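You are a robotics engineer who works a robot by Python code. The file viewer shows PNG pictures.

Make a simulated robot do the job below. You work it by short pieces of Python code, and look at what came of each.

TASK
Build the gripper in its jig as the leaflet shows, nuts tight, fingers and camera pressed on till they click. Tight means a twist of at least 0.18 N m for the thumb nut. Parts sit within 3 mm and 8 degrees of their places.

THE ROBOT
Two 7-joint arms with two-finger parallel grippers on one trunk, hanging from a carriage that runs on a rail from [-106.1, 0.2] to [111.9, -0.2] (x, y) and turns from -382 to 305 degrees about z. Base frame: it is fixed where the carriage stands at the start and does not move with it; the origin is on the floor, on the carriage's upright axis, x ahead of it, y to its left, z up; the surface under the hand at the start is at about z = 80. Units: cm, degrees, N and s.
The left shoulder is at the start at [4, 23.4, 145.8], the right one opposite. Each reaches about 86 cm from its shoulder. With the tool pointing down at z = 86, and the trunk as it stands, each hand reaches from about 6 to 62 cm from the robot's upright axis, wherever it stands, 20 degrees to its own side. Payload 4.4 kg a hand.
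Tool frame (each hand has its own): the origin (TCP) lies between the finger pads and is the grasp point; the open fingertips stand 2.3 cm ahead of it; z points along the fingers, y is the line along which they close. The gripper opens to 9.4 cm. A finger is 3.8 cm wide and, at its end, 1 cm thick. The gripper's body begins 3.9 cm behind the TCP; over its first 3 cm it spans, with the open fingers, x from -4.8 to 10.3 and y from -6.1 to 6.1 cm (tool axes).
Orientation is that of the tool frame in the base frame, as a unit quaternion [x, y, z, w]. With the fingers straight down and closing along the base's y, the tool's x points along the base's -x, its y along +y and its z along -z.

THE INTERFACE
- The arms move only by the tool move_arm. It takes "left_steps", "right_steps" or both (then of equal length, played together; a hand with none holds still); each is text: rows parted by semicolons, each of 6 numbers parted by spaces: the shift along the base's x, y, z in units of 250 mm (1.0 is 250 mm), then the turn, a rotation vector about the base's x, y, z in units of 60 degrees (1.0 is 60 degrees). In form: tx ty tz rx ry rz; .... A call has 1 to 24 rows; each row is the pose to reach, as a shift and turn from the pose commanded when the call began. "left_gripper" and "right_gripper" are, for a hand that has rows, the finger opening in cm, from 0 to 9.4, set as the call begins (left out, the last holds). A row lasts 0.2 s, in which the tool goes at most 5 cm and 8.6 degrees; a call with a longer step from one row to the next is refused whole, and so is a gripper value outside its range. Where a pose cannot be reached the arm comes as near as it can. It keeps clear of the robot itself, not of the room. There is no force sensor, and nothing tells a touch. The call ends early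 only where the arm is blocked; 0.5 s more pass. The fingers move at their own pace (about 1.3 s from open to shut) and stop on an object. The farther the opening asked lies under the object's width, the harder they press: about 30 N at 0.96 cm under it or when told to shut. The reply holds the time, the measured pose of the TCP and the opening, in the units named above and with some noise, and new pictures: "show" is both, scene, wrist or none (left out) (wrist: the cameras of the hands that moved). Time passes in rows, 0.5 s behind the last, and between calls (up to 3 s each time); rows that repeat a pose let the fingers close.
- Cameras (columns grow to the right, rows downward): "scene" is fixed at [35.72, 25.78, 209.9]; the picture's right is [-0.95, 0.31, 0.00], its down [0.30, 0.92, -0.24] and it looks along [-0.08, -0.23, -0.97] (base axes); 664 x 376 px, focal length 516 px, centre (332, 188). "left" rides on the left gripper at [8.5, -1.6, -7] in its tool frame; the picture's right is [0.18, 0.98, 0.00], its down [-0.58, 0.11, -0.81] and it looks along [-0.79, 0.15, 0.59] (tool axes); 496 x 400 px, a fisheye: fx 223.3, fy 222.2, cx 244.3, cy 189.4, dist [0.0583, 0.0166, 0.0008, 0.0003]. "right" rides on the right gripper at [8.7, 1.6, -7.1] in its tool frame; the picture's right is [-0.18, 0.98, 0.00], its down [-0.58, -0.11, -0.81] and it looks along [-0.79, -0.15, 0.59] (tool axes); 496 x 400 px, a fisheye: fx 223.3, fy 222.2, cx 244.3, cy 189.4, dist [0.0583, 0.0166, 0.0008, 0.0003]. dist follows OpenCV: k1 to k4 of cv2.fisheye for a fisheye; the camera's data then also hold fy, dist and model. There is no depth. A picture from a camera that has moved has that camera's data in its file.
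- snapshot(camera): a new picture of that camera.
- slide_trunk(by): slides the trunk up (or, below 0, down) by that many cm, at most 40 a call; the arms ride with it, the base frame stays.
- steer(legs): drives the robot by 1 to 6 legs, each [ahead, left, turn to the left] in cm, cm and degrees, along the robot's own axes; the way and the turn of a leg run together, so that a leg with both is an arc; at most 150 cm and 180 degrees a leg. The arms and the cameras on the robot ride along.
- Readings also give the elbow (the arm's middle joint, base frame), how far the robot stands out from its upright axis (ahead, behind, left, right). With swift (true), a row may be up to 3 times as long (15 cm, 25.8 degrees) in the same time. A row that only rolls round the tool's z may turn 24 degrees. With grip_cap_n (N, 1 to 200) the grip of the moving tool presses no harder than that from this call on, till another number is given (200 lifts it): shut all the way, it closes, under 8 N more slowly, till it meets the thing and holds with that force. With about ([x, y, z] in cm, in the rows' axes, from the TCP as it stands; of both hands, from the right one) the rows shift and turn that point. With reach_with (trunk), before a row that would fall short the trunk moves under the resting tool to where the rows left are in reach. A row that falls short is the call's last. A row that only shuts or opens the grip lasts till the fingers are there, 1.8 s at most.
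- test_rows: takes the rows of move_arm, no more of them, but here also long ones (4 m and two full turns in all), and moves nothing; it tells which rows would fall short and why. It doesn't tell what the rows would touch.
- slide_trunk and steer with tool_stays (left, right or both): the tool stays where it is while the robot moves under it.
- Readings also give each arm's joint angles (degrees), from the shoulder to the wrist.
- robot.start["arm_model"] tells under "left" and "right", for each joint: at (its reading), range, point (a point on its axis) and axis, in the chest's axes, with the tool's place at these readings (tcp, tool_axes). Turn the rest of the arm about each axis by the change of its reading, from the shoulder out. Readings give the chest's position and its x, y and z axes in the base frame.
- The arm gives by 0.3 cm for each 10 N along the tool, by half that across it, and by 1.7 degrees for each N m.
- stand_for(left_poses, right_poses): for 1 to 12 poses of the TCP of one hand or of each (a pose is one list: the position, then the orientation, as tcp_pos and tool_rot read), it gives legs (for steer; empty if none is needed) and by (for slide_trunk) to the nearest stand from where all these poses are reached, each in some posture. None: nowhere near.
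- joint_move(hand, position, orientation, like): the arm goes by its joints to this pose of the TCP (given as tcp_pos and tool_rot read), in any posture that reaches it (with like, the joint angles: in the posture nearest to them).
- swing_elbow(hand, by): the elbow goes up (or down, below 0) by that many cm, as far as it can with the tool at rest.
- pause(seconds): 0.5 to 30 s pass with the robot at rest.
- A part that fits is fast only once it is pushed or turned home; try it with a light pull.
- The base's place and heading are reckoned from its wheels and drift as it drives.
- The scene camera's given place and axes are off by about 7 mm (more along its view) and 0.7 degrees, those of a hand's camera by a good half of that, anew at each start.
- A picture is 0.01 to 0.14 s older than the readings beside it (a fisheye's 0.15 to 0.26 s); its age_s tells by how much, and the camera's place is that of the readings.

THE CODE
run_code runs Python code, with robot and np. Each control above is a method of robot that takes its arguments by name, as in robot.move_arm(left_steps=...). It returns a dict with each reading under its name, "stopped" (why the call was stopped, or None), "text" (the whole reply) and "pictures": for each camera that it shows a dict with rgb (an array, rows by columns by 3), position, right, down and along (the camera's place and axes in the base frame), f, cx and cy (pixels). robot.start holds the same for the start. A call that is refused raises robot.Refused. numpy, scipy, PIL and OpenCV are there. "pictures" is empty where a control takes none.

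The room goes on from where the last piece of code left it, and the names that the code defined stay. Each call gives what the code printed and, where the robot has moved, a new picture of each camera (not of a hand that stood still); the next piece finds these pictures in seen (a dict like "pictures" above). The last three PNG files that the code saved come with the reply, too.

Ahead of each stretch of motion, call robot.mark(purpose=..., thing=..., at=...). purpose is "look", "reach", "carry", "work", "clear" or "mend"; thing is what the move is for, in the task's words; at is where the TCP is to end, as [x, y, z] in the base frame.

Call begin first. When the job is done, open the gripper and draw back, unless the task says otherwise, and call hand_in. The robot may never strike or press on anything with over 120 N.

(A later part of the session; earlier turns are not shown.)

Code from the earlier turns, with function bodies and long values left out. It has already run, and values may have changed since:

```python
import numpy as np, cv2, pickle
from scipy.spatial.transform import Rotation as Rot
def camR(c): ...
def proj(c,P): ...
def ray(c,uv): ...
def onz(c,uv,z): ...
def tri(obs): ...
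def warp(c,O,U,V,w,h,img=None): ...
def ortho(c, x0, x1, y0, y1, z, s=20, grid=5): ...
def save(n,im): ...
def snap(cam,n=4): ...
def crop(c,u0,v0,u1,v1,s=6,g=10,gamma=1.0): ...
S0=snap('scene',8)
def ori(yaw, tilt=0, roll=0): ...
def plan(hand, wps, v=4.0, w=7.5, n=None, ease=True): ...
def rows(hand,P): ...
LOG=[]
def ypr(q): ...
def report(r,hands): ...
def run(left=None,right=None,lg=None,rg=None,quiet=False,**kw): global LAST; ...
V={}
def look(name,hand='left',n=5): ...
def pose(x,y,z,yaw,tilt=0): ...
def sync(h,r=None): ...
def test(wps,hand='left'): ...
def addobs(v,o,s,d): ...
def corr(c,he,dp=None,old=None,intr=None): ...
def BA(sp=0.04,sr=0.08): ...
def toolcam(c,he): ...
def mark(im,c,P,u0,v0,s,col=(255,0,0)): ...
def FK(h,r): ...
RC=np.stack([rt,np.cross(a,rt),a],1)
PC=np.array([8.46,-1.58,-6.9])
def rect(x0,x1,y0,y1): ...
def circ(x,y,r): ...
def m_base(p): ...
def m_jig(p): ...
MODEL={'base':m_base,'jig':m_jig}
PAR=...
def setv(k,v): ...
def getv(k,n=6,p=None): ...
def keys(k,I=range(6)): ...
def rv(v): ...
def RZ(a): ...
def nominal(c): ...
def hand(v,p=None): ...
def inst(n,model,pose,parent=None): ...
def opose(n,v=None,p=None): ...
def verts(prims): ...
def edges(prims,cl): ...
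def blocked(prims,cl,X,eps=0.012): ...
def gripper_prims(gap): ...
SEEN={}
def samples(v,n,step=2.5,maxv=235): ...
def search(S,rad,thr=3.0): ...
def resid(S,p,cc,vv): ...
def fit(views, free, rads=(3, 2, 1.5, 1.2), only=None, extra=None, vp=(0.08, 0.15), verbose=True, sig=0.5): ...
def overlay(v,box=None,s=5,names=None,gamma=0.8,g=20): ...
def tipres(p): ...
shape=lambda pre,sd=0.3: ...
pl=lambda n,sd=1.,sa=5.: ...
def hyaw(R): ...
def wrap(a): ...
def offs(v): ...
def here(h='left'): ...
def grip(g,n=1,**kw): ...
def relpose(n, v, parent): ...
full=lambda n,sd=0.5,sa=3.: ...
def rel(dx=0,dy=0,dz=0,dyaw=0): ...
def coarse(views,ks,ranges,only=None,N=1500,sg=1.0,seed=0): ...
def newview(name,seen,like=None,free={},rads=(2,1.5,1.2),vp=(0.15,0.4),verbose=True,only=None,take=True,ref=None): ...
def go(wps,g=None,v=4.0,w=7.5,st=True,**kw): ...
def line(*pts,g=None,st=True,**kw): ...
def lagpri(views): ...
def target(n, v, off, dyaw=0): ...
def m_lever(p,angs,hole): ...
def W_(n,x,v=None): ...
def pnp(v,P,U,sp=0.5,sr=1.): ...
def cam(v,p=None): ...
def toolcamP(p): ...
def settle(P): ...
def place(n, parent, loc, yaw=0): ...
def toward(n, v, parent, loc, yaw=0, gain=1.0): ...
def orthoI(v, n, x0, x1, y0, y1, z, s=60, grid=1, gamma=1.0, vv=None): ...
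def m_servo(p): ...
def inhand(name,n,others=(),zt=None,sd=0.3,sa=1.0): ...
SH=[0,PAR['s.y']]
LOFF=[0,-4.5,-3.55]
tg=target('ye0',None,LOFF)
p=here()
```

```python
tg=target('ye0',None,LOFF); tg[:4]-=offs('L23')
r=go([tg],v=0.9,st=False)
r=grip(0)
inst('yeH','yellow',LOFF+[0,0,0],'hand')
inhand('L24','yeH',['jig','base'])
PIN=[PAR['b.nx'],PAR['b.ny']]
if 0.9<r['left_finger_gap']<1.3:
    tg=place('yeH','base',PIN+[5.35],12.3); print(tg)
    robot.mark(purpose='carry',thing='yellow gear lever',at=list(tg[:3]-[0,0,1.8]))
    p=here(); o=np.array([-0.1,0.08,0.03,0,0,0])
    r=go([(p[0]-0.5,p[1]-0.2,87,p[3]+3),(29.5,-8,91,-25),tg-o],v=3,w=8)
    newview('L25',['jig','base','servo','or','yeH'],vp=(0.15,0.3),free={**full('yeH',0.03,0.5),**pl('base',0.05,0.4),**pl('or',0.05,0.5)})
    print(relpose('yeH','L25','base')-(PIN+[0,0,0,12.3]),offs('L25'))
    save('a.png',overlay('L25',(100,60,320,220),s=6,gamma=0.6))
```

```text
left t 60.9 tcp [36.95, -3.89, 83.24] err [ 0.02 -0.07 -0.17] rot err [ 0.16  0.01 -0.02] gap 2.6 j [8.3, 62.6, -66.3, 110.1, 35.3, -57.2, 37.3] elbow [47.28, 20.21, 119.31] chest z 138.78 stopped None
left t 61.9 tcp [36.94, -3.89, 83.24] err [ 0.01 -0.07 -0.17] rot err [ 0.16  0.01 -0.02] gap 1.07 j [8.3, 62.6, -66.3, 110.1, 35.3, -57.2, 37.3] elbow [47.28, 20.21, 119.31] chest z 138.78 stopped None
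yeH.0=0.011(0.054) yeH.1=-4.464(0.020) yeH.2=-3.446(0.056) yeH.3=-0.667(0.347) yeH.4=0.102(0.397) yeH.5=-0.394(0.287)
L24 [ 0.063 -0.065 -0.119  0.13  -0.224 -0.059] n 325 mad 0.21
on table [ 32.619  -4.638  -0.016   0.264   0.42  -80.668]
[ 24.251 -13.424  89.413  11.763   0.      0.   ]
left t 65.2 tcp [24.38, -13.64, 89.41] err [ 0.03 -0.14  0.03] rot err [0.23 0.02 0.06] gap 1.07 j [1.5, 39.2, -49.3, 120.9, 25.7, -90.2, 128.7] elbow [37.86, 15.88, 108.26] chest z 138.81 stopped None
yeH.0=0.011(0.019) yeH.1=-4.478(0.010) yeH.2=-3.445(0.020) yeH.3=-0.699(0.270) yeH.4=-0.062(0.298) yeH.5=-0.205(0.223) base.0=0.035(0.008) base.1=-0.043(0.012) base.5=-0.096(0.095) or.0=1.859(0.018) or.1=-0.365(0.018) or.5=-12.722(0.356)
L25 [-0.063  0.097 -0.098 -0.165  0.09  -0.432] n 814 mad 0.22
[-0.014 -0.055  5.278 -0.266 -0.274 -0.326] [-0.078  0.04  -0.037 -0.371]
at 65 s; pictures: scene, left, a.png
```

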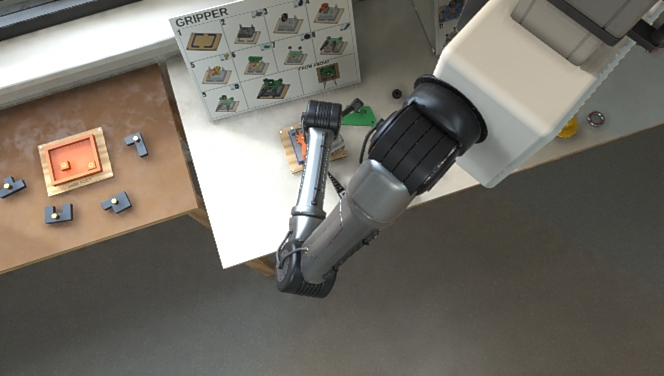

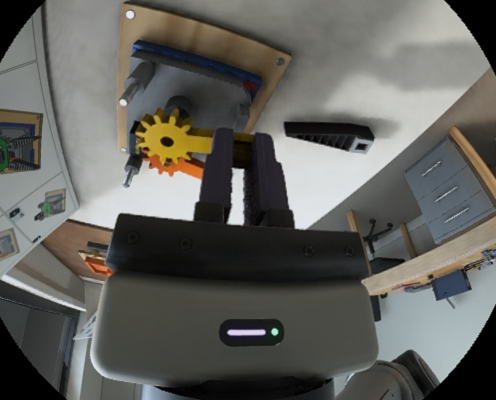

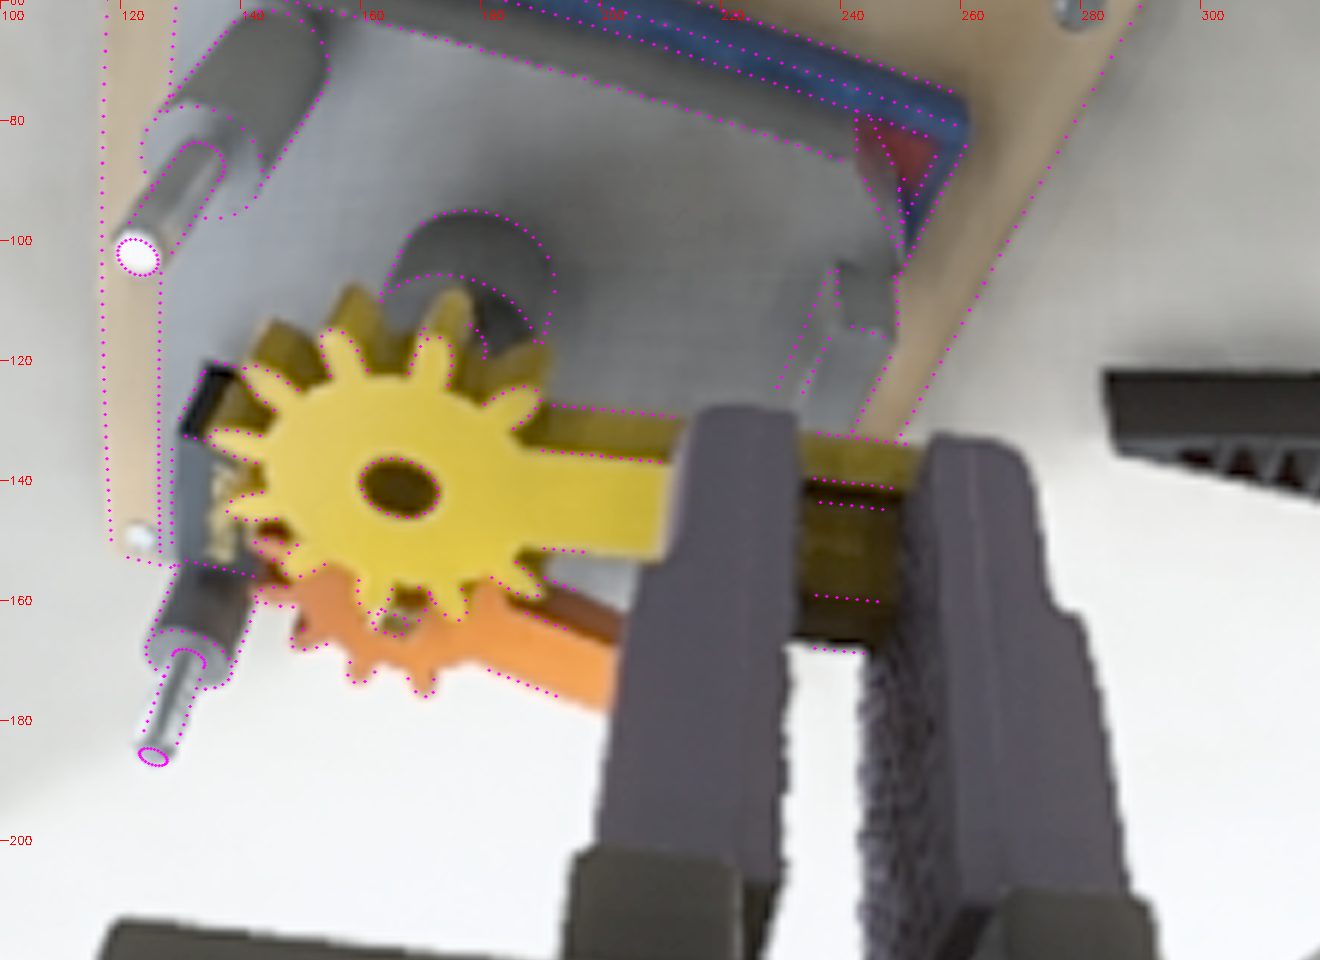

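```python
r=line(*[toward('yeH','L25','base',PIN+[z],12.5) for z in(4.95,4.6,4.25,3.92)])
newview('L26',['jig','base','servo','or','yeH'],vp=(0.15,0.3),free={**full('yeH',0.05,1.5),**pl('base',0.05,0.4),**pl('or',0.05,0.5)})
print(relpose('yeH','L26','base')-(PIN+[0,0,0,12.5]),offs('L26'))
save('a.png',overlay('L26',(110,90,290,210),s=7,gamma=0.6))
```

```text
left t 66.3 tcp [24.43, -13.44, 88.47] err [0.11 0.03 0.44] rot err [-0.58  0.05  0.11] gap 1.2 j [0.7, 38.9, -49.3, 119.5, 24.6, -88.1, 128.6] elbow [37.37, 16.28, 108.01] chest z 138.82 stopped None
yeH.0=0.033(0.033) yeH.1=-4.490(0.017) yeH.2=-3.428(0.035) yeH.3=-2.107(0.483) yeH.4=1.607(0.719) yeH.5=-0.890(0.434) base.0=0.041(0.008) base.1=-0.070(0.012) base.5=-0.123(0.092) or.0=1.873(0.018) or.1=-0.366(0.017) or.5=-12.757(0.343)
L26 [-0.059  0.068  0.221 -0.208  0.209 -0.127] n 750 mad 0.25
[ 0.069 -0.023  4.665 -2.898  1.15  -0.349] [-0.042  0.048  0.626 -0.063]
at 66 s; pictures: scene, left, a.png
```

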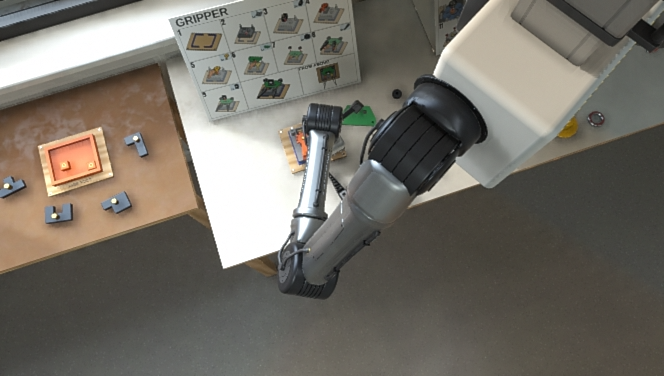

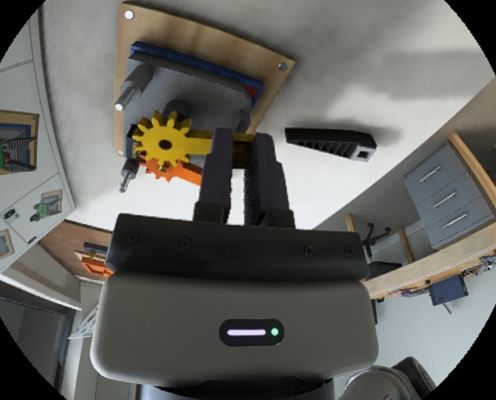

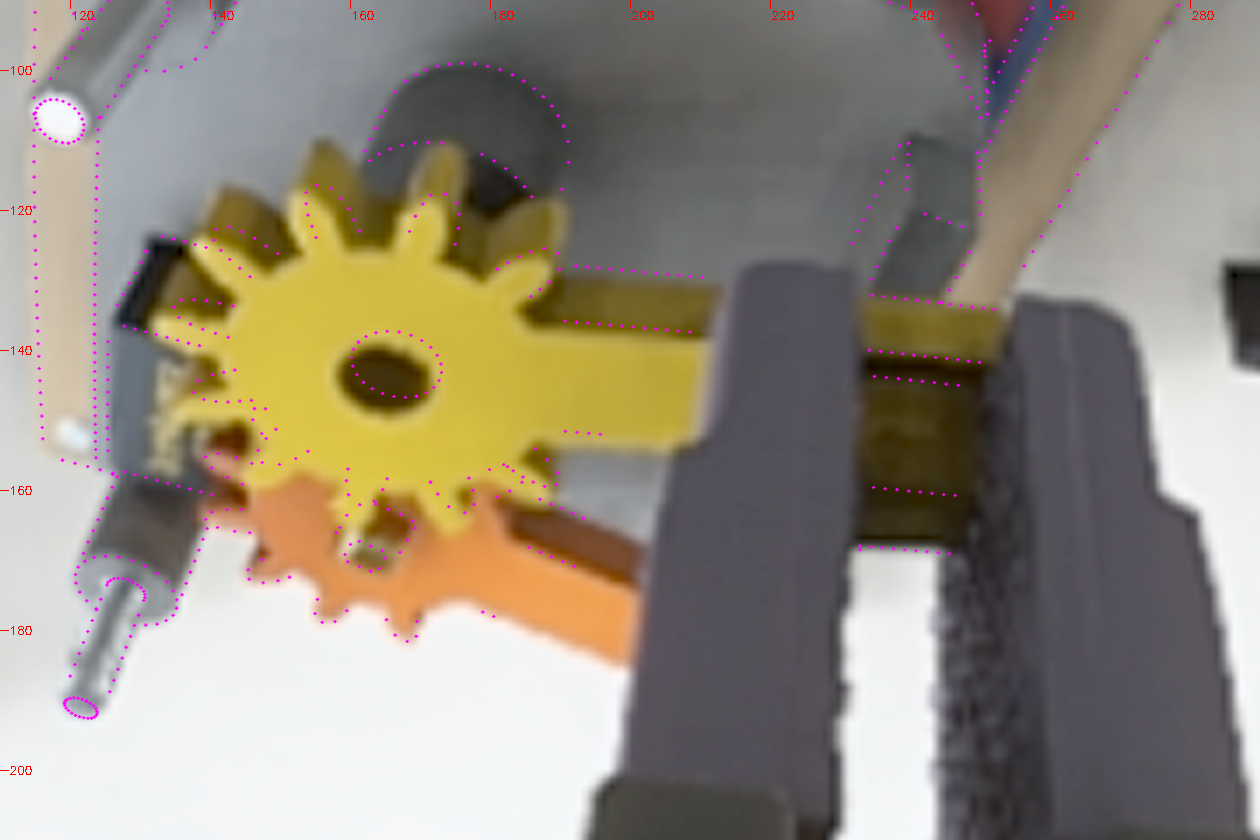

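```python
keep=getv('yeH').copy()
print(coarse(['L26'],keys('yeH',[0,1,2,3,5]),[0.15,0.15,0.3,4,1],only=['yeH'],N=4000,sg=0.8))
fit(['L26'],{**full('yeH',0.15,2),**pl('base',0.05,0.4)},vp=(0.15,0.3),rads=(2,1.5,1.2))
print(relpose('yeH','L26','base')-(PIN+[0,0,0,12.5]),offs('L26'))
save('a.png',overlay('L26',(110,90,290,210),s=7,gamma=0.6))
```

```text
(array([-0.115, -0.052,  0.352, -3.391, -0.485]), 333, 437)
yeH.0=-0.058(0.046) yeH.1=-4.548(0.018) yeH.2=-3.097(0.047) yeH.3=-4.298(0.347) yeH.4=0.119(0.406) yeH.5=-0.643(0.287) base.0=0.042(0.008) base.1=-0.073(0.012) base.5=-0.134(0.089)
L26 [-0.059  0.066  0.225 -0.209  0.215 -0.133] n 804 mad 0.22
[-0.007 -0.096  5.001 -4.698 -0.789 -0.088] [-0.042  0.046  0.629 -0.069]
at 66 s; pictures: a.png
```

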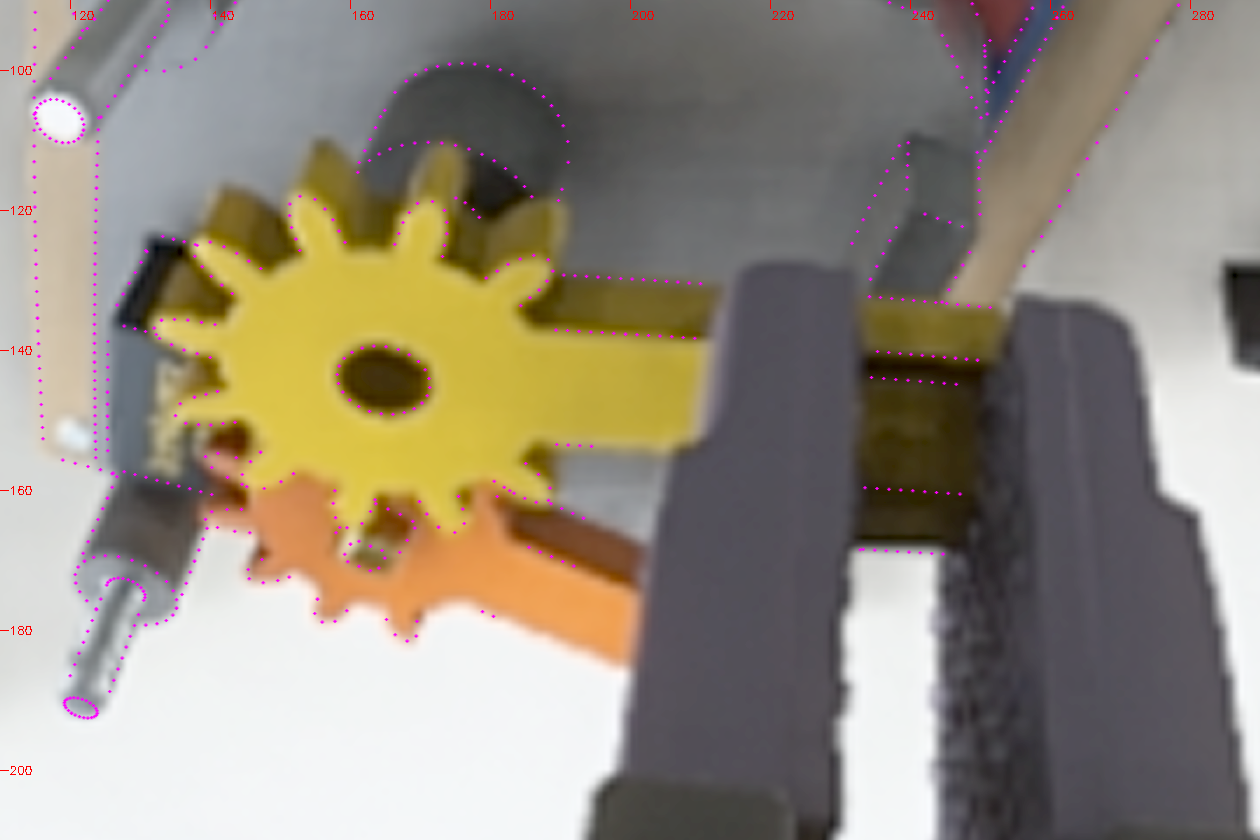

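```python
robot.mark(purpose='mend',thing='yellow gear lever',at=list(here()[:3]+[-0.17,0,-0.4]))
r=line(rel(0,0,0.6),rel(-0.17,0.0,1.0))
inst('yeH26','yellow',getv('yeH'),'hand'); SEEN['L26']=['jig','base','servo','or','yeH26']
setv('yeH',keep*0+[0.011,-4.478,-3.445,-0.7,0,-0.2])
newview('L27',['jig','base','servo','or'],vp=(0.15,0.3),free={**pl('base',0.05,0.4)}); SEEN['L27'].append('yeH')
print(coarse(['L27'],keys('yeH',[0,1,2,3,5]),[0.15,0.15,0.3,4,1],only=['yeH'],N=4000,sg=0.8))
fit(['L27'],{**full('yeH',0.15,2),**pl('base',0.05,0.4)},vp=(0.15,0.3),rads=(2,1.5,1.2))
print(relpose('yeH','L27','base')-(PIN+[0,0,0,12.5]),offs('L27'))
save('a.png',overlay('L27',(110,90,290,210),s=7,gamma=0.6))
```

```text
left t 67.2 tcp [24.2, -13.51, 89.16] err [ 0.05 -0.04  0.13] rot err [ 0.22  0.14 -0.  ] gap 1.11 j [1.1, 38.8, -49.1, 120.3, 25.2, -89.8, 128.8] elbow [37.59, 16.25, 108.3] chest z 138.8 stopped None
base.0=0.038(0.008) base.1=-0.082(0.012) base.5=-0.127(0.089)
L27 [-0.023  0.036 -0.128 -0.15   0.09  -0.074] n 710 mad 0.23
(array([ 0.052, -0.068,  0.089, -0.783,  0.018]), 335, 431)
yeH.0=0.004(0.046) yeH.1=-4.522(0.017) yeH.2=-3.274(0.047) yeH.3=-1.863(0.350) yeH.4=-0.080(0.389) yeH.5=-0.464(0.283) base.0=0.038(0.008) base.1=-0.084(0.012) base.5=-0.128(0.089)
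L27 [-0.021  0.04  -0.128 -0.178  0.105 -0.087] n 810 mad 0.21
[-0.068 -0.018  5.076 -1.457 -0.481  0.04 ] [ 0.011  0.033 -0.054 -0.104]
at 67 s; pictures: scene, left, a.png
```

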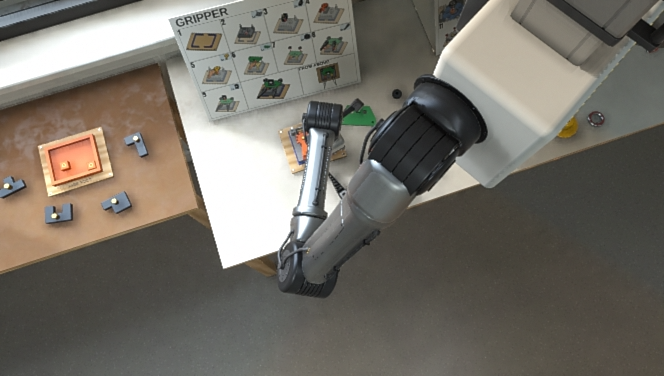

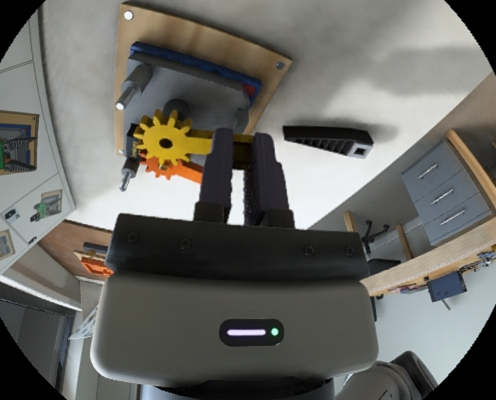

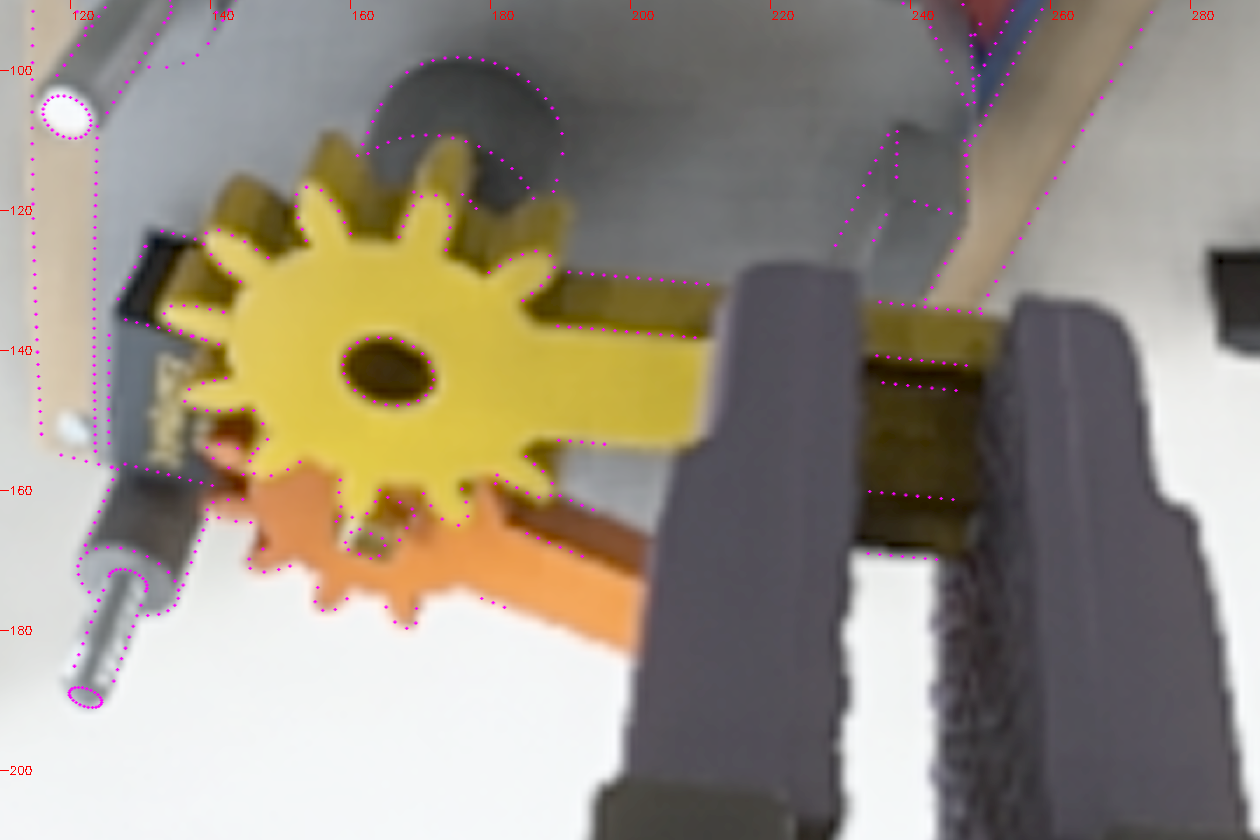

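```python
for v,tm in(('L25',65.2),('L26',66.3),('L27',67.2)):
    c=V[v]; Rt=camR(c)@RC.T; rr=[l for l in LOG if abs(l['time']-tm)<0.06][0]
    print(v,'cam',c['position']-Rt@PC,'read',c['tcp'],'fk',FK('left',rr)[0],'cmd',c['cmd'][0],'fit',hand(v)[0],'tilt',Rot.from_matrix(hand(v)[1]@ori(c['cmd'][1]).as_matrix().T).as_rotvec(degrees=True))
newview('L27b',['jig','base','servo','or','yeH'],vp=(0.15,0.3)); print(hand('L27b')[0])
inst('yeH25','yellow',[0.011,-4.478,-3.445,-0.7,0,-0.2],'hand'); SEEN['L25']=['jig','base','servo','or','yeH25']
fit(['L11','L12','L13','L18','L23','L20','L21','L22','L4','L14','L17'],{**shape('l',0.05),**pl('ye0'),**pl('or0')},only=['ye0','or0'],vp=None,rads=(1.5,1.2))
fit(['L27'],full('yeH',0.15,2),vp=None,rads=(1.5,1.2)); print(relpose('yeH','L27','base')-(PIN+[0,0,0,12.5]))
fit(['L26'],full('yeH26',0.15,2),vp=None,rads=(1.5,1.2)); print(relpose('yeH26','L26','base')-(PIN+[0,0,0,12.5]))
```

```text
L25 cam [ 24.274 -13.542  89.541] read [ 24.38 -13.64  89.41] fk [ 24.356 -13.544  89.39 ] cmd [ 24.351 -13.504  89.383] fit [ 24.272 -13.465  89.347] tilt [ 0.066  0.11  -0.371]
L26 cam [ 24.246 -13.53   88.39 ] read [ 24.43 -13.44  88.47] fk [ 24.337 -13.444  88.399] cmd [ 24.321 -13.466  88.025] fit [ 24.279 -13.419  88.654] tilt [-0.82   0.254 -0.066]
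L27 cam [ 24.197 -13.442  89.113] read [ 24.2  -13.51  89.16] fk [ 24.28  -13.557  88.997] cmd [ 24.151 -13.466  89.025] fit [ 24.161 -13.433  88.971] tilt [ 0.004  0.193 -0.104]

L27b [-0.021  0.036 -0.126 -0.154  0.11  -0.088] n 809 mad 0.21
[ 24.161 -13.436  88.974]
l.r0=1.447(0.050) l.r1=2.015(0.008) l.w=0.684(0.003) l.t=0.734(0.004) l.w0=0.197(0.012) l.w1=0.177(0.012) l.w2=0.083(0.016) l.L=5.598(0.007) l.pa=0.390(0.005) l.pb=0.598(0.006) l.py=4.496(0.007) l.H=2.141(0.009) l.q=0.365(0.006) l.r=0.407(0.011) ye0.0=32.651(0.006) ye0.1=-4.578(0.007) ye0.5=-79.638(0.102) or0.0=45.787(0.003) or0.1=-2.758(0.004) or0.5=8.866(0.058)
L11 [ 0.112 -0.004 -0.012 -0.011 -0.206  0.333] n 126 mad 0.19
L12 [ 0.156 -0.346  0.052 -0.102 -0.319  0.261] n 281 mad 0.20
L13 [ 0.213 -0.01  -0.12   0.012 -0.159  0.203] n 239 mad 0.20
L18 [ 0.108 -0.187  0.09   0.001 -0.019 -0.085] n 129 mad 0.18
L23 [ 0.083  0.049 -0.092  0.176  0.016 -0.013] n 153 mad 0.30
L4 [ 0.115  0.024 -0.021 -0.076 -0.205  1.295] n 154 mad 0.19
yeH.0=-0.009(0.044) yeH.1=-4.517(0.017) yeH.2=-3.270(0.045) yeH.3=-1.809(0.343) yeH.4=0.005(0.385) yeH.5=-0.515(0.280)
L27 [-0.021  0.04  -0.128 -0.178  0.105 -0.087] n 812 mad 0.21
[-0.082 -0.016  5.081 -1.423 -0.385 -0.011]
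yeH26.0=-0.032(0.046) yeH26.1=-4.553(0.018) yeH26.2=-3.129(0.047) yeH26.3=-4.091(0.349) yeH26.4=-0.083(0.406) yeH26.5=-0.530(0.285)
L26 [-0.059  0.066  0.225 -0.209  0.215 -0.133] n 807 mad 0.22
[ 0.023 -0.085  4.968 -4.451 -0.938  0.019]
at 67 s; pictures: none, as the robot has not moved
```

```python
robot.mark(purpose='carry',thing='yellow gear lever',at=list(here()[:3]+[0,0,-1.5]))
PB=[PIN[0]-0.14,PIN[1]+0.02]
r=line(*[toward('yeH','L27','base',PB+[z],12.5) for z in(5.05,4.85,4.65,4.5)])
inst('yeH27','yellow',getv('yeH'),'hand'); SEEN['L27']=['jig','base','servo','or','yeH27']
newview('L28',['jig','base','servo','or'],vp=(0.15,0.3),free={**pl('base',0.05,0.4)}); SEEN['L28'].append('yeH')
print(coarse(['L28'],keys('yeH',[0,1,2,3,5]),[0.1,0.1,0.2,3,1],only=['yeH'],N=4000,sg=0.8))
fit(['L28'],{**full('yeH',0.15,2),**pl('base',0.05,0.4)},vp=(0.15,0.3),rads=(2,1.5,1.2))
print(relpose('yeH','L28','base')-(PIN+[0,0,0,12.5]),offs('L28'))
save('a.png',overlay('L28',(110,90,290,210),s=7,gamma=0.6))
```

```text
left t 68.4 tcp [24.2, -13.51, 88.35] err [ 0.11 -0.08 -0.09] rot err [ 0.23  0.02 -0.01] gap 1.1 j [0.8, 38.4, -49.4, 119.3, 24.7, -89.0, 128.6] elbow [37.28, 16.22, 107.93] chest z 138.8 stopped None
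base.0=-0.013(0.008) base.1=-0.090(0.012) base.5=-0.410(0.088)
L28 [-0.042  0.037  0.169 -0.221 -0.049 -0.036] n 720 mad 0.24
(array([-0.01 , -0.006, -0.014, -0.138, -0.35 ]), 433, 434)
yeH.0=-0.018(0.045) yeH.1=-4.516(0.017) yeH.2=-3.280(0.046) yeH.3=-1.868(0.332) yeH.4=0.215(0.384) yeH.5=-0.706(0.267) base.0=-0.016(0.008) base.1=-0.092(0.012) base.5=-0.441(0.089)
L28 [-0.042  0.036  0.167 -0.229 -0.062 -0.05 ] n 814 mad 0.21
[-0.074 -0.019  4.691 -1.534 -0.423  0.192] [ 0.011 -0.003  0.142 -0.031]
at 68 s; pictures: scene, left, a.png
```

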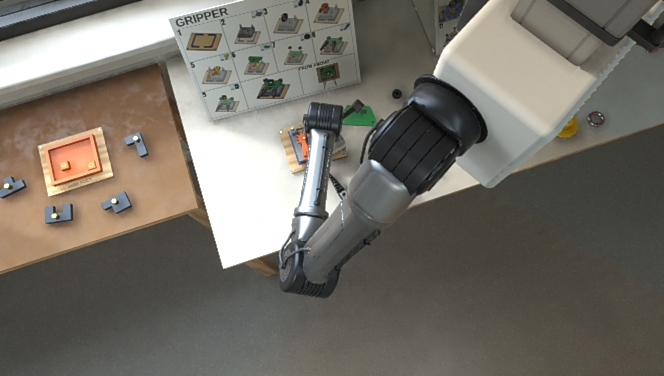

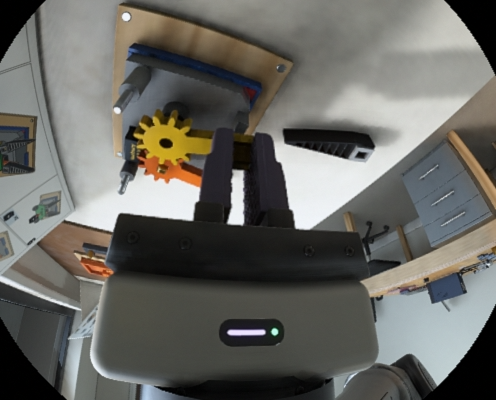

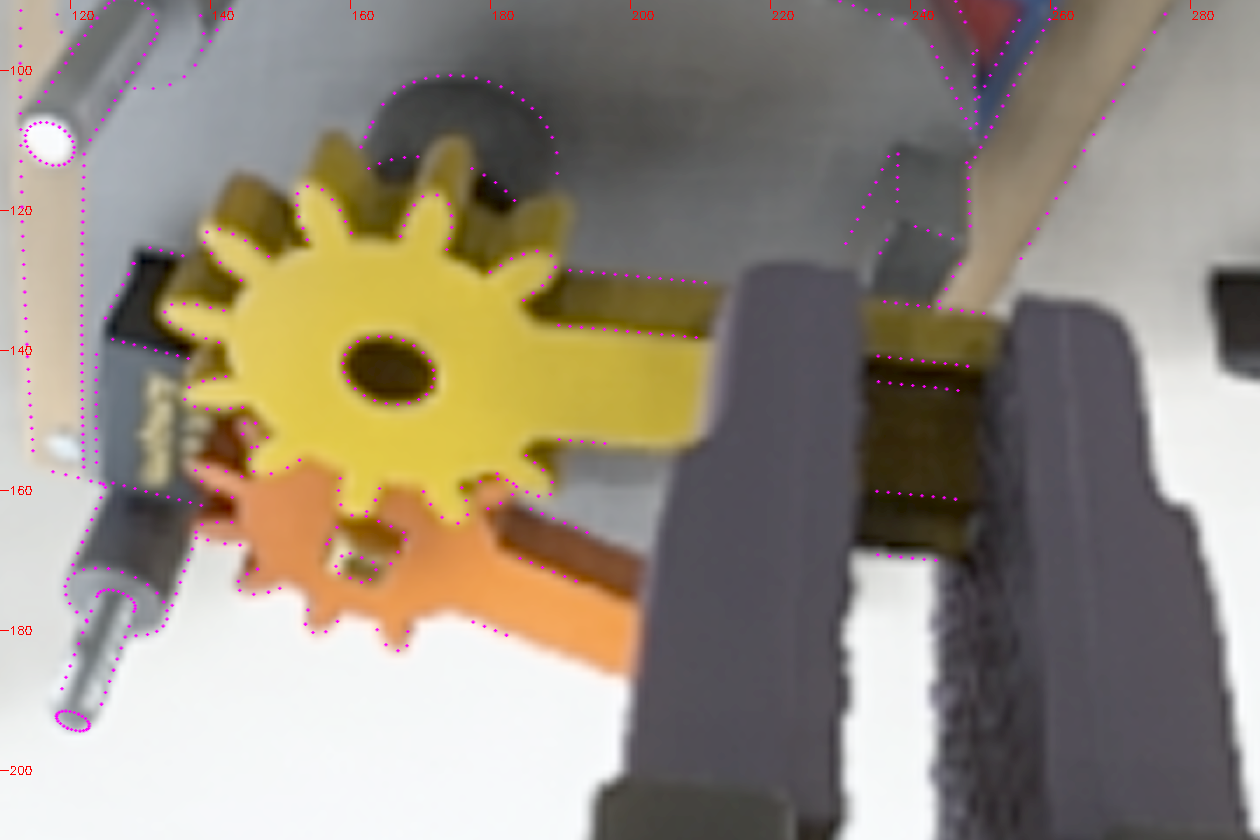

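```python
r=line(rel(0.02,0,-0.25),rel(0.02,0,-0.5),rel(0.02,0,-0.72))
def recheck(name,static,n,free={},rng=(0.1,0.1,0.2,3,1),sd=0.15,sa=2):
    newview(name,static,vp=(0.15,0.3),free=free,verbose=False); SEEN[name].append(n)
    coarse([name],keys(n,[0,1,2,3,5]),rng,only=[n],N=3000,sg=0.8)
    fit([name],{**full(n,sd,sa),**free},vp=(0.15,0.3),rads=(2,1.5,1.2))
recheck('L29',['jig','base','servo','or'],'yeH',{**pl('base',0.05,0.4),**pl('or',0.05,0.7)})
print(relpose('yeH','L29','base')-(PIN+[0,0,0,12.5]),offs('L29'))
save('a.png',overlay('L29',(110,90,290,210),s=7,gamma=0.6))
```

```text
left t 69.3 tcp [24.06, -13.51, 87.85] err [-0.05 -0.08  0.13] rot err [ 0.23  0.02 -0.01] gap 1.1 j [0.7, 38.1, -49.5, 118.2, 24.4, -88.2, 128.3] elbow [37.41, 16.14, 108.06] chest z 138.81 stopped None
yeH.0=-0.023(0.044) yeH.1=-4.510(0.017) yeH.2=-3.273(0.045) yeH.3=-1.685(0.335) yeH.4=0.112(0.381) yeH.5=-0.599(0.272) base.0=-0.053(0.007) base.1=-0.028(0.012) base.5=-0.214(0.089) or.0=1.853(0.016) or.1=-0.359(0.013) or.5=-12.797(0.314)
L29 [-0.045  0.091 -0.051 -0.204  0.259 -0.172] n 818 mad 0.19
[-0.093 -0.021  3.905 -1.34  -0.192 -0.054] [-0.032  0.046  0.074 -0.162]
at 69 s; pictures: scene, left, a.png
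```

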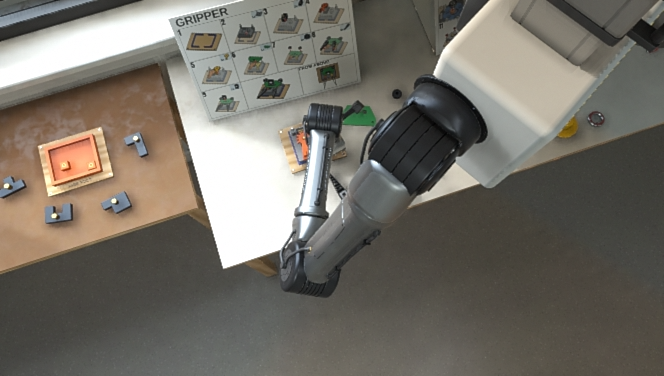

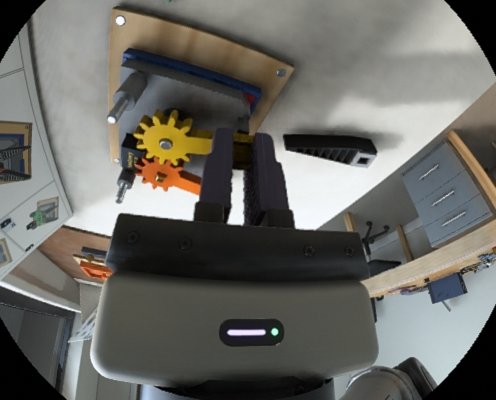

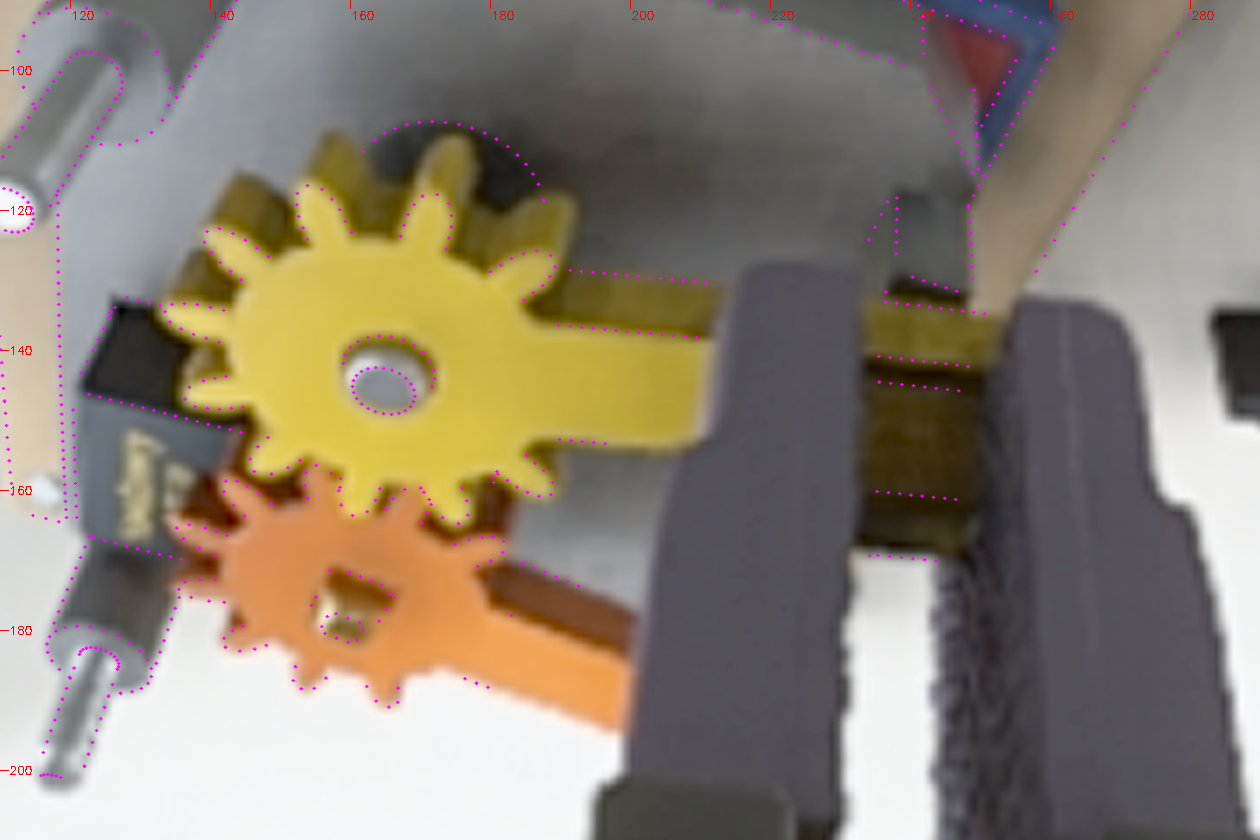

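```python
r=line(rel(0.05,0,-0.17),rel(0.05,0,-0.33),st=False)
robot.mark(purpose='clear',thing='yellow gear lever',at=list(here()[:3]+[0,0,4]))
r=grip(2.6)
inst('ye','yellow',PIN+[3.5,0,0,12.4],'base')
newview('L30',['jig','base','servo','or','ye'],vp=(0.15,0.3),free={**full('ye',0.1,1.),**pl('base',0.05,0.4),**pl('or',0.05,0.7)})
save('a.png',overlay('L30',(110,90,290,210),s=7,gamma=0.6))
z=PAR['zt']+0.4
save('b.png',np.hstack([ortho(c,6,20,-28,-15,z,s=45,grid=2) for c in(cam('L3'),S0)]))
save('c.png',np.hstack([crop(V['L1'],40,0,110,35,s=9),crop(V['L3'],35,128,105,163,s=9)]))
```

```text
left t 69.9 tcp [24.2, -13.58, 87.71] err [ 0.04 -0.15  0.32] rot err [ 0.22  0.14 -0.01] gap 1.1 j [0.7, 38.0, -49.5, 117.9, 24.4, -87.9, 128.0] elbow [37.41, 16.14, 108.06] chest z 138.83 stopped None
left t 70.8 tcp [24.01, -13.37, 87.52] err [-0.15  0.06  0.13] rot err [ 0.33  0.15 -0.01] gap 2.48 j [0.5, 38.1, -49.5, 117.9, 24.3, -87.7, 128.1] elbow [36.83, 16.16, 107.88] chest z 138.81 stopped None
ye.0=-1.805(0.022) ye.1=-0.443(0.009) ye.2=3.558(0.022) ye.3=-0.267(0.313) ye.4=-0.125(0.332) ye.5=12.503(0.253) base.0=-0.067(0.007) base.1=-0.065(0.011) base.5=-0.227(0.088) or.0=1.841(0.016) or.1=-0.373(0.012) or.5=-12.664(0.248)
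L30 [-0.023  0.278 -0.064 -0.177  0.174 -0.166] n 852 mad 0.22
at 71 s; pictures: scene, left, a.png, b.png, c.png
```

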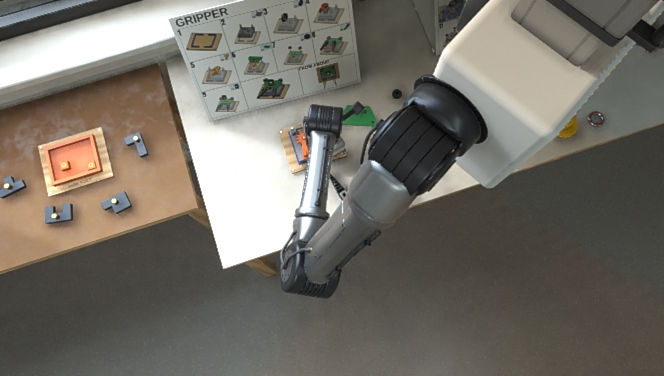

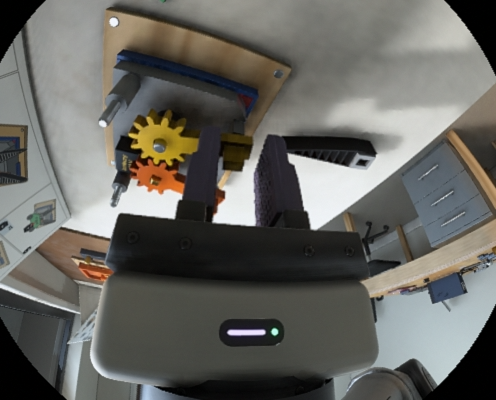

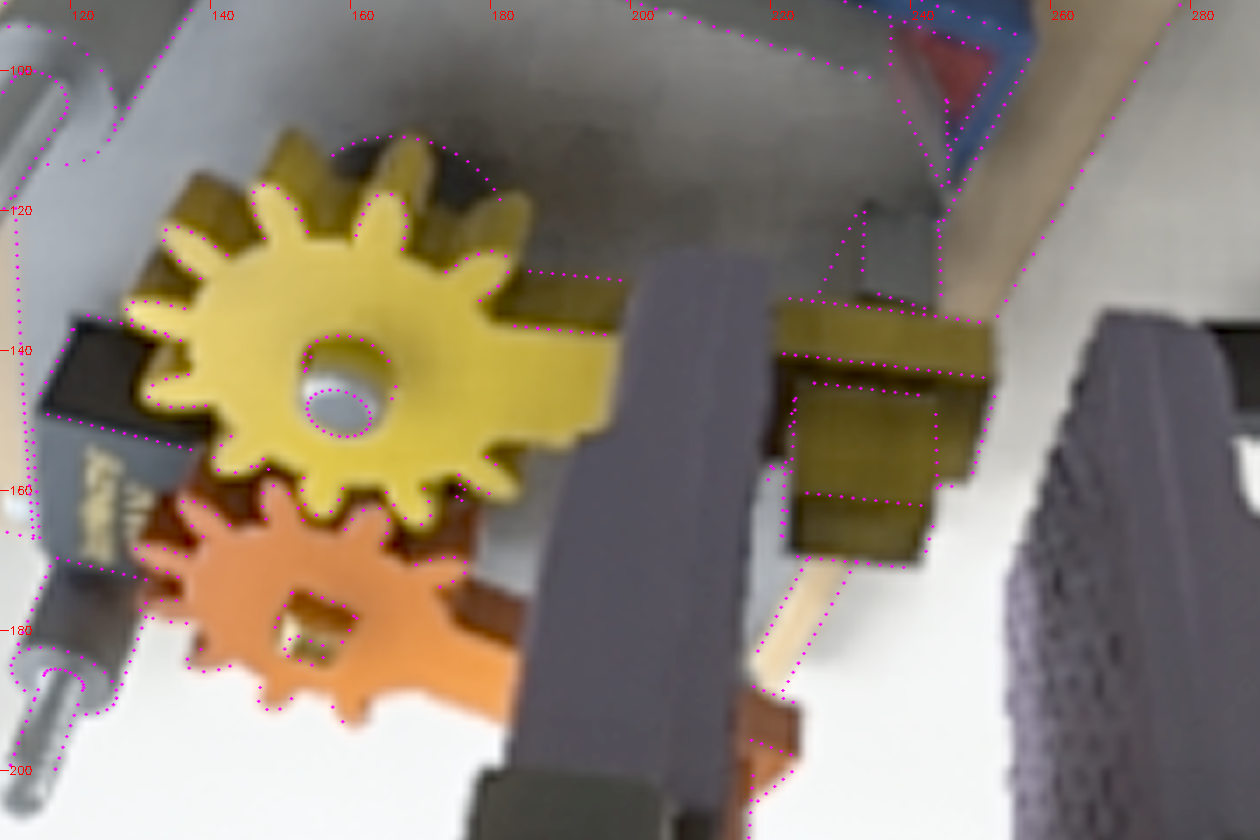

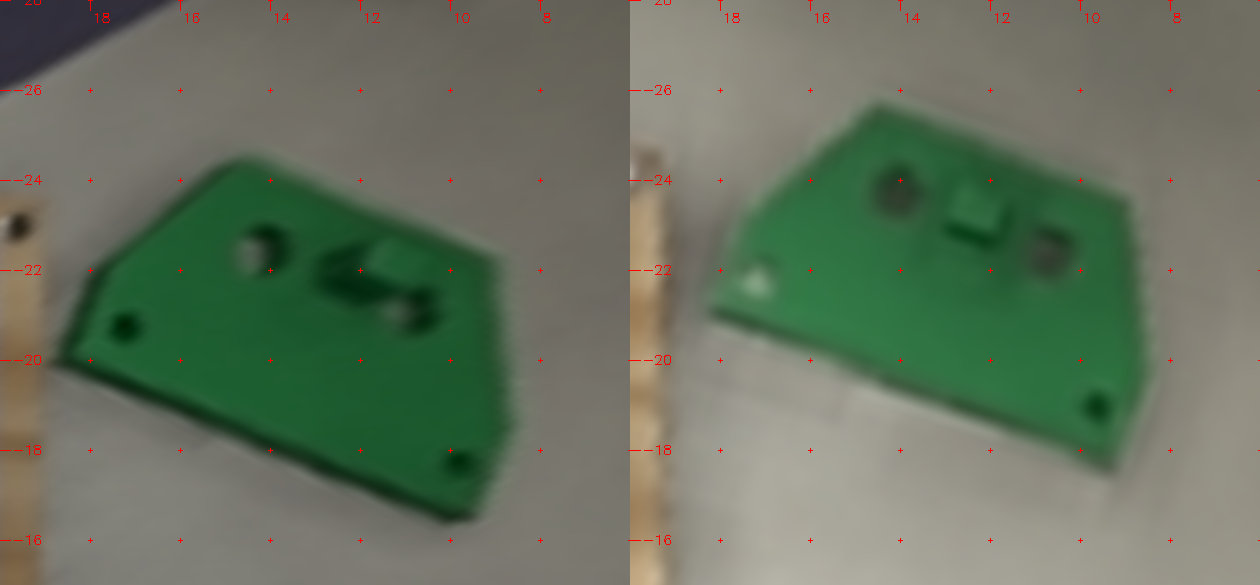

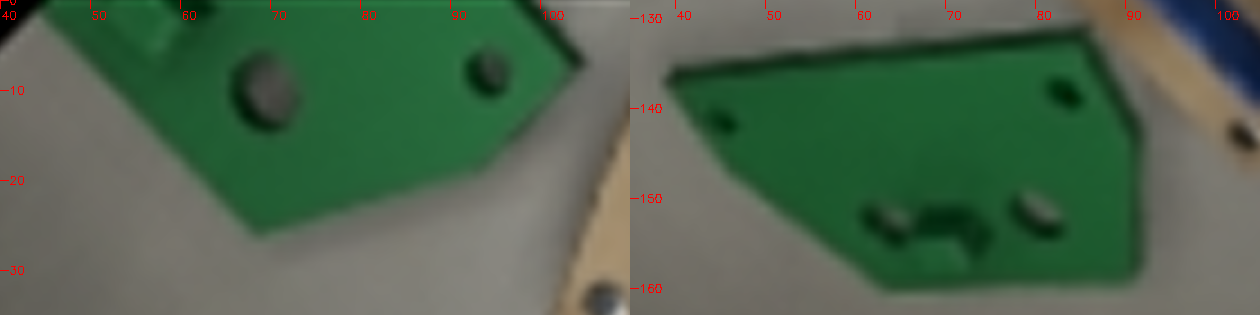

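```python
def m_cover(p):  # origin under the midpoint between the shaft holes' line (same x,y as the base's frame when fitted)
    a,t=p['c.a'],p['c.t']
    P=np.array([[-a,p['c.y0']],[a,p['c.y0']],[a,p['c.y1']],[p['c.f'],p['c.y2']],[-p['c.f'],p['c.y2']],[-a,p['c.y1']]])
    L=[(P,0,t,'tbo'),(rect(-p['c.pa'],p['c.pa'],p['c.py']-p['c.pb'],p['c.py']+p['c.pb']),t,p['c.H'],'tbvo')]
    for s in(-1,1): L+=[(circ(s*4.005,-3.2,p['c.r']),t,t,'t'),(circ(s*p['c.hx'],p['c.hy'],p['c.R']),t,t,'t')]
    return L
MODEL['cover']=m_cover
PAR.update({'c.a':4.8,'c.t':0.4,'c.y0':-4.3,'c.y1':-2.1,'c.y2':1.5,'c.f':3.0,'c.pa':0.6,'c.pb':0.4,'c.py':-0.4,'c.H':1.2,'c.r':0.35,'c.R':0.6,'c.hx':1.8,'c.hy':-0.4})
m=np.array([13.5,-19.2,0])-RZ(158)@[0,-3.2,0]; inst('cov0','cover',[m[0],m[1],0,0,0,158])
tg=target('cov0',None,[0,-0.4,-3.1],180); print(tg)
robot.mark(purpose='reach',thing='cover',at=list(tg[:3]))
p=here(); wp=[(p[0],p[1]+0.15,90,p[3]),(18,-17,90,-6),(tg[0],tg[1],86.3,tg[3])]; print(test(wp))
r=go(wp,v=3)
newview('L31',['jig','base','servo','or','ye'],vp=(0.15,0.3)); SEEN['L31'].append('cov0')
print(coarse(['L31'],keys('cov0',[0,1,5]),[0.5,0.5,3],only=['cov0']))
fit(['L31','L3','L1','L23','L2'],{**pl('cov0'),**shape('c',0.2)},only=['cov0'],vp=None) if [SEEN[v].append('cov0') for v in('L3','L1','L23','L2')] else 0
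save('a.png',overlay('L31',(150,40,340,230),s=5.5))
```

```text
[ 12.451 -21.796  82.882 -22.      0.      0.   ]
every row is in reach
left t 73.0 tcp [12.38, -21.88, 86.36] err [-0.07 -0.08  0.06] rot err [ 0.11 -0.02 -0.01] gap 2.59 j [14.3, 21.2, -66.8, 106.0, 21.5, -92.1, 106.4] elbow [31.97, 4.46, 104.25] chest z 138.81 stopped None

L31 [-0.122  0.223 -0.052  0.139  0.239  0.034] n 134 mad 0.21
(array([0.111, 0.012, 0.419]), 567, 634)
cov0.0=12.355(0.009) cov0.1=-22.141(0.013) cov0.5=157.761(0.116) c.a=4.790(0.008) c.t=0.435(0.007) c.y0=-4.189(0.016) c.y1=-2.020(0.030) c.y2=1.384(0.018) c.f=2.982(0.015) c.pa=0.610(0.023) c.pb=0.384(0.012) c.py=-0.420(0.019) c.H=1.290(0.025) c.r=0.329(0.010) c.R=0.559(0.007) c.hx=1.786(0.011) c.hy=-0.400(0.017)
L31 [-0.122  0.223 -0.052  0.139  0.239  0.034] n 202 mad 0.10
L3 [-0.042  0.132 -0.103  0.119 -0.285  0.099] n 160 mad 0.19
L1 [ 0.096  0.329  0.059  0.122 -0.095  1.291] n 81 mad 0.14
L23 [ 0.083  0.049 -0.092  0.176  0.016 -0.013] n 152 mad 0.16
L2 [-0.005 -0.01  -0.006  0.199  0.185  0.247] n 156 mad 0.16
at 73 s; pictures: scene, left, a.png
```

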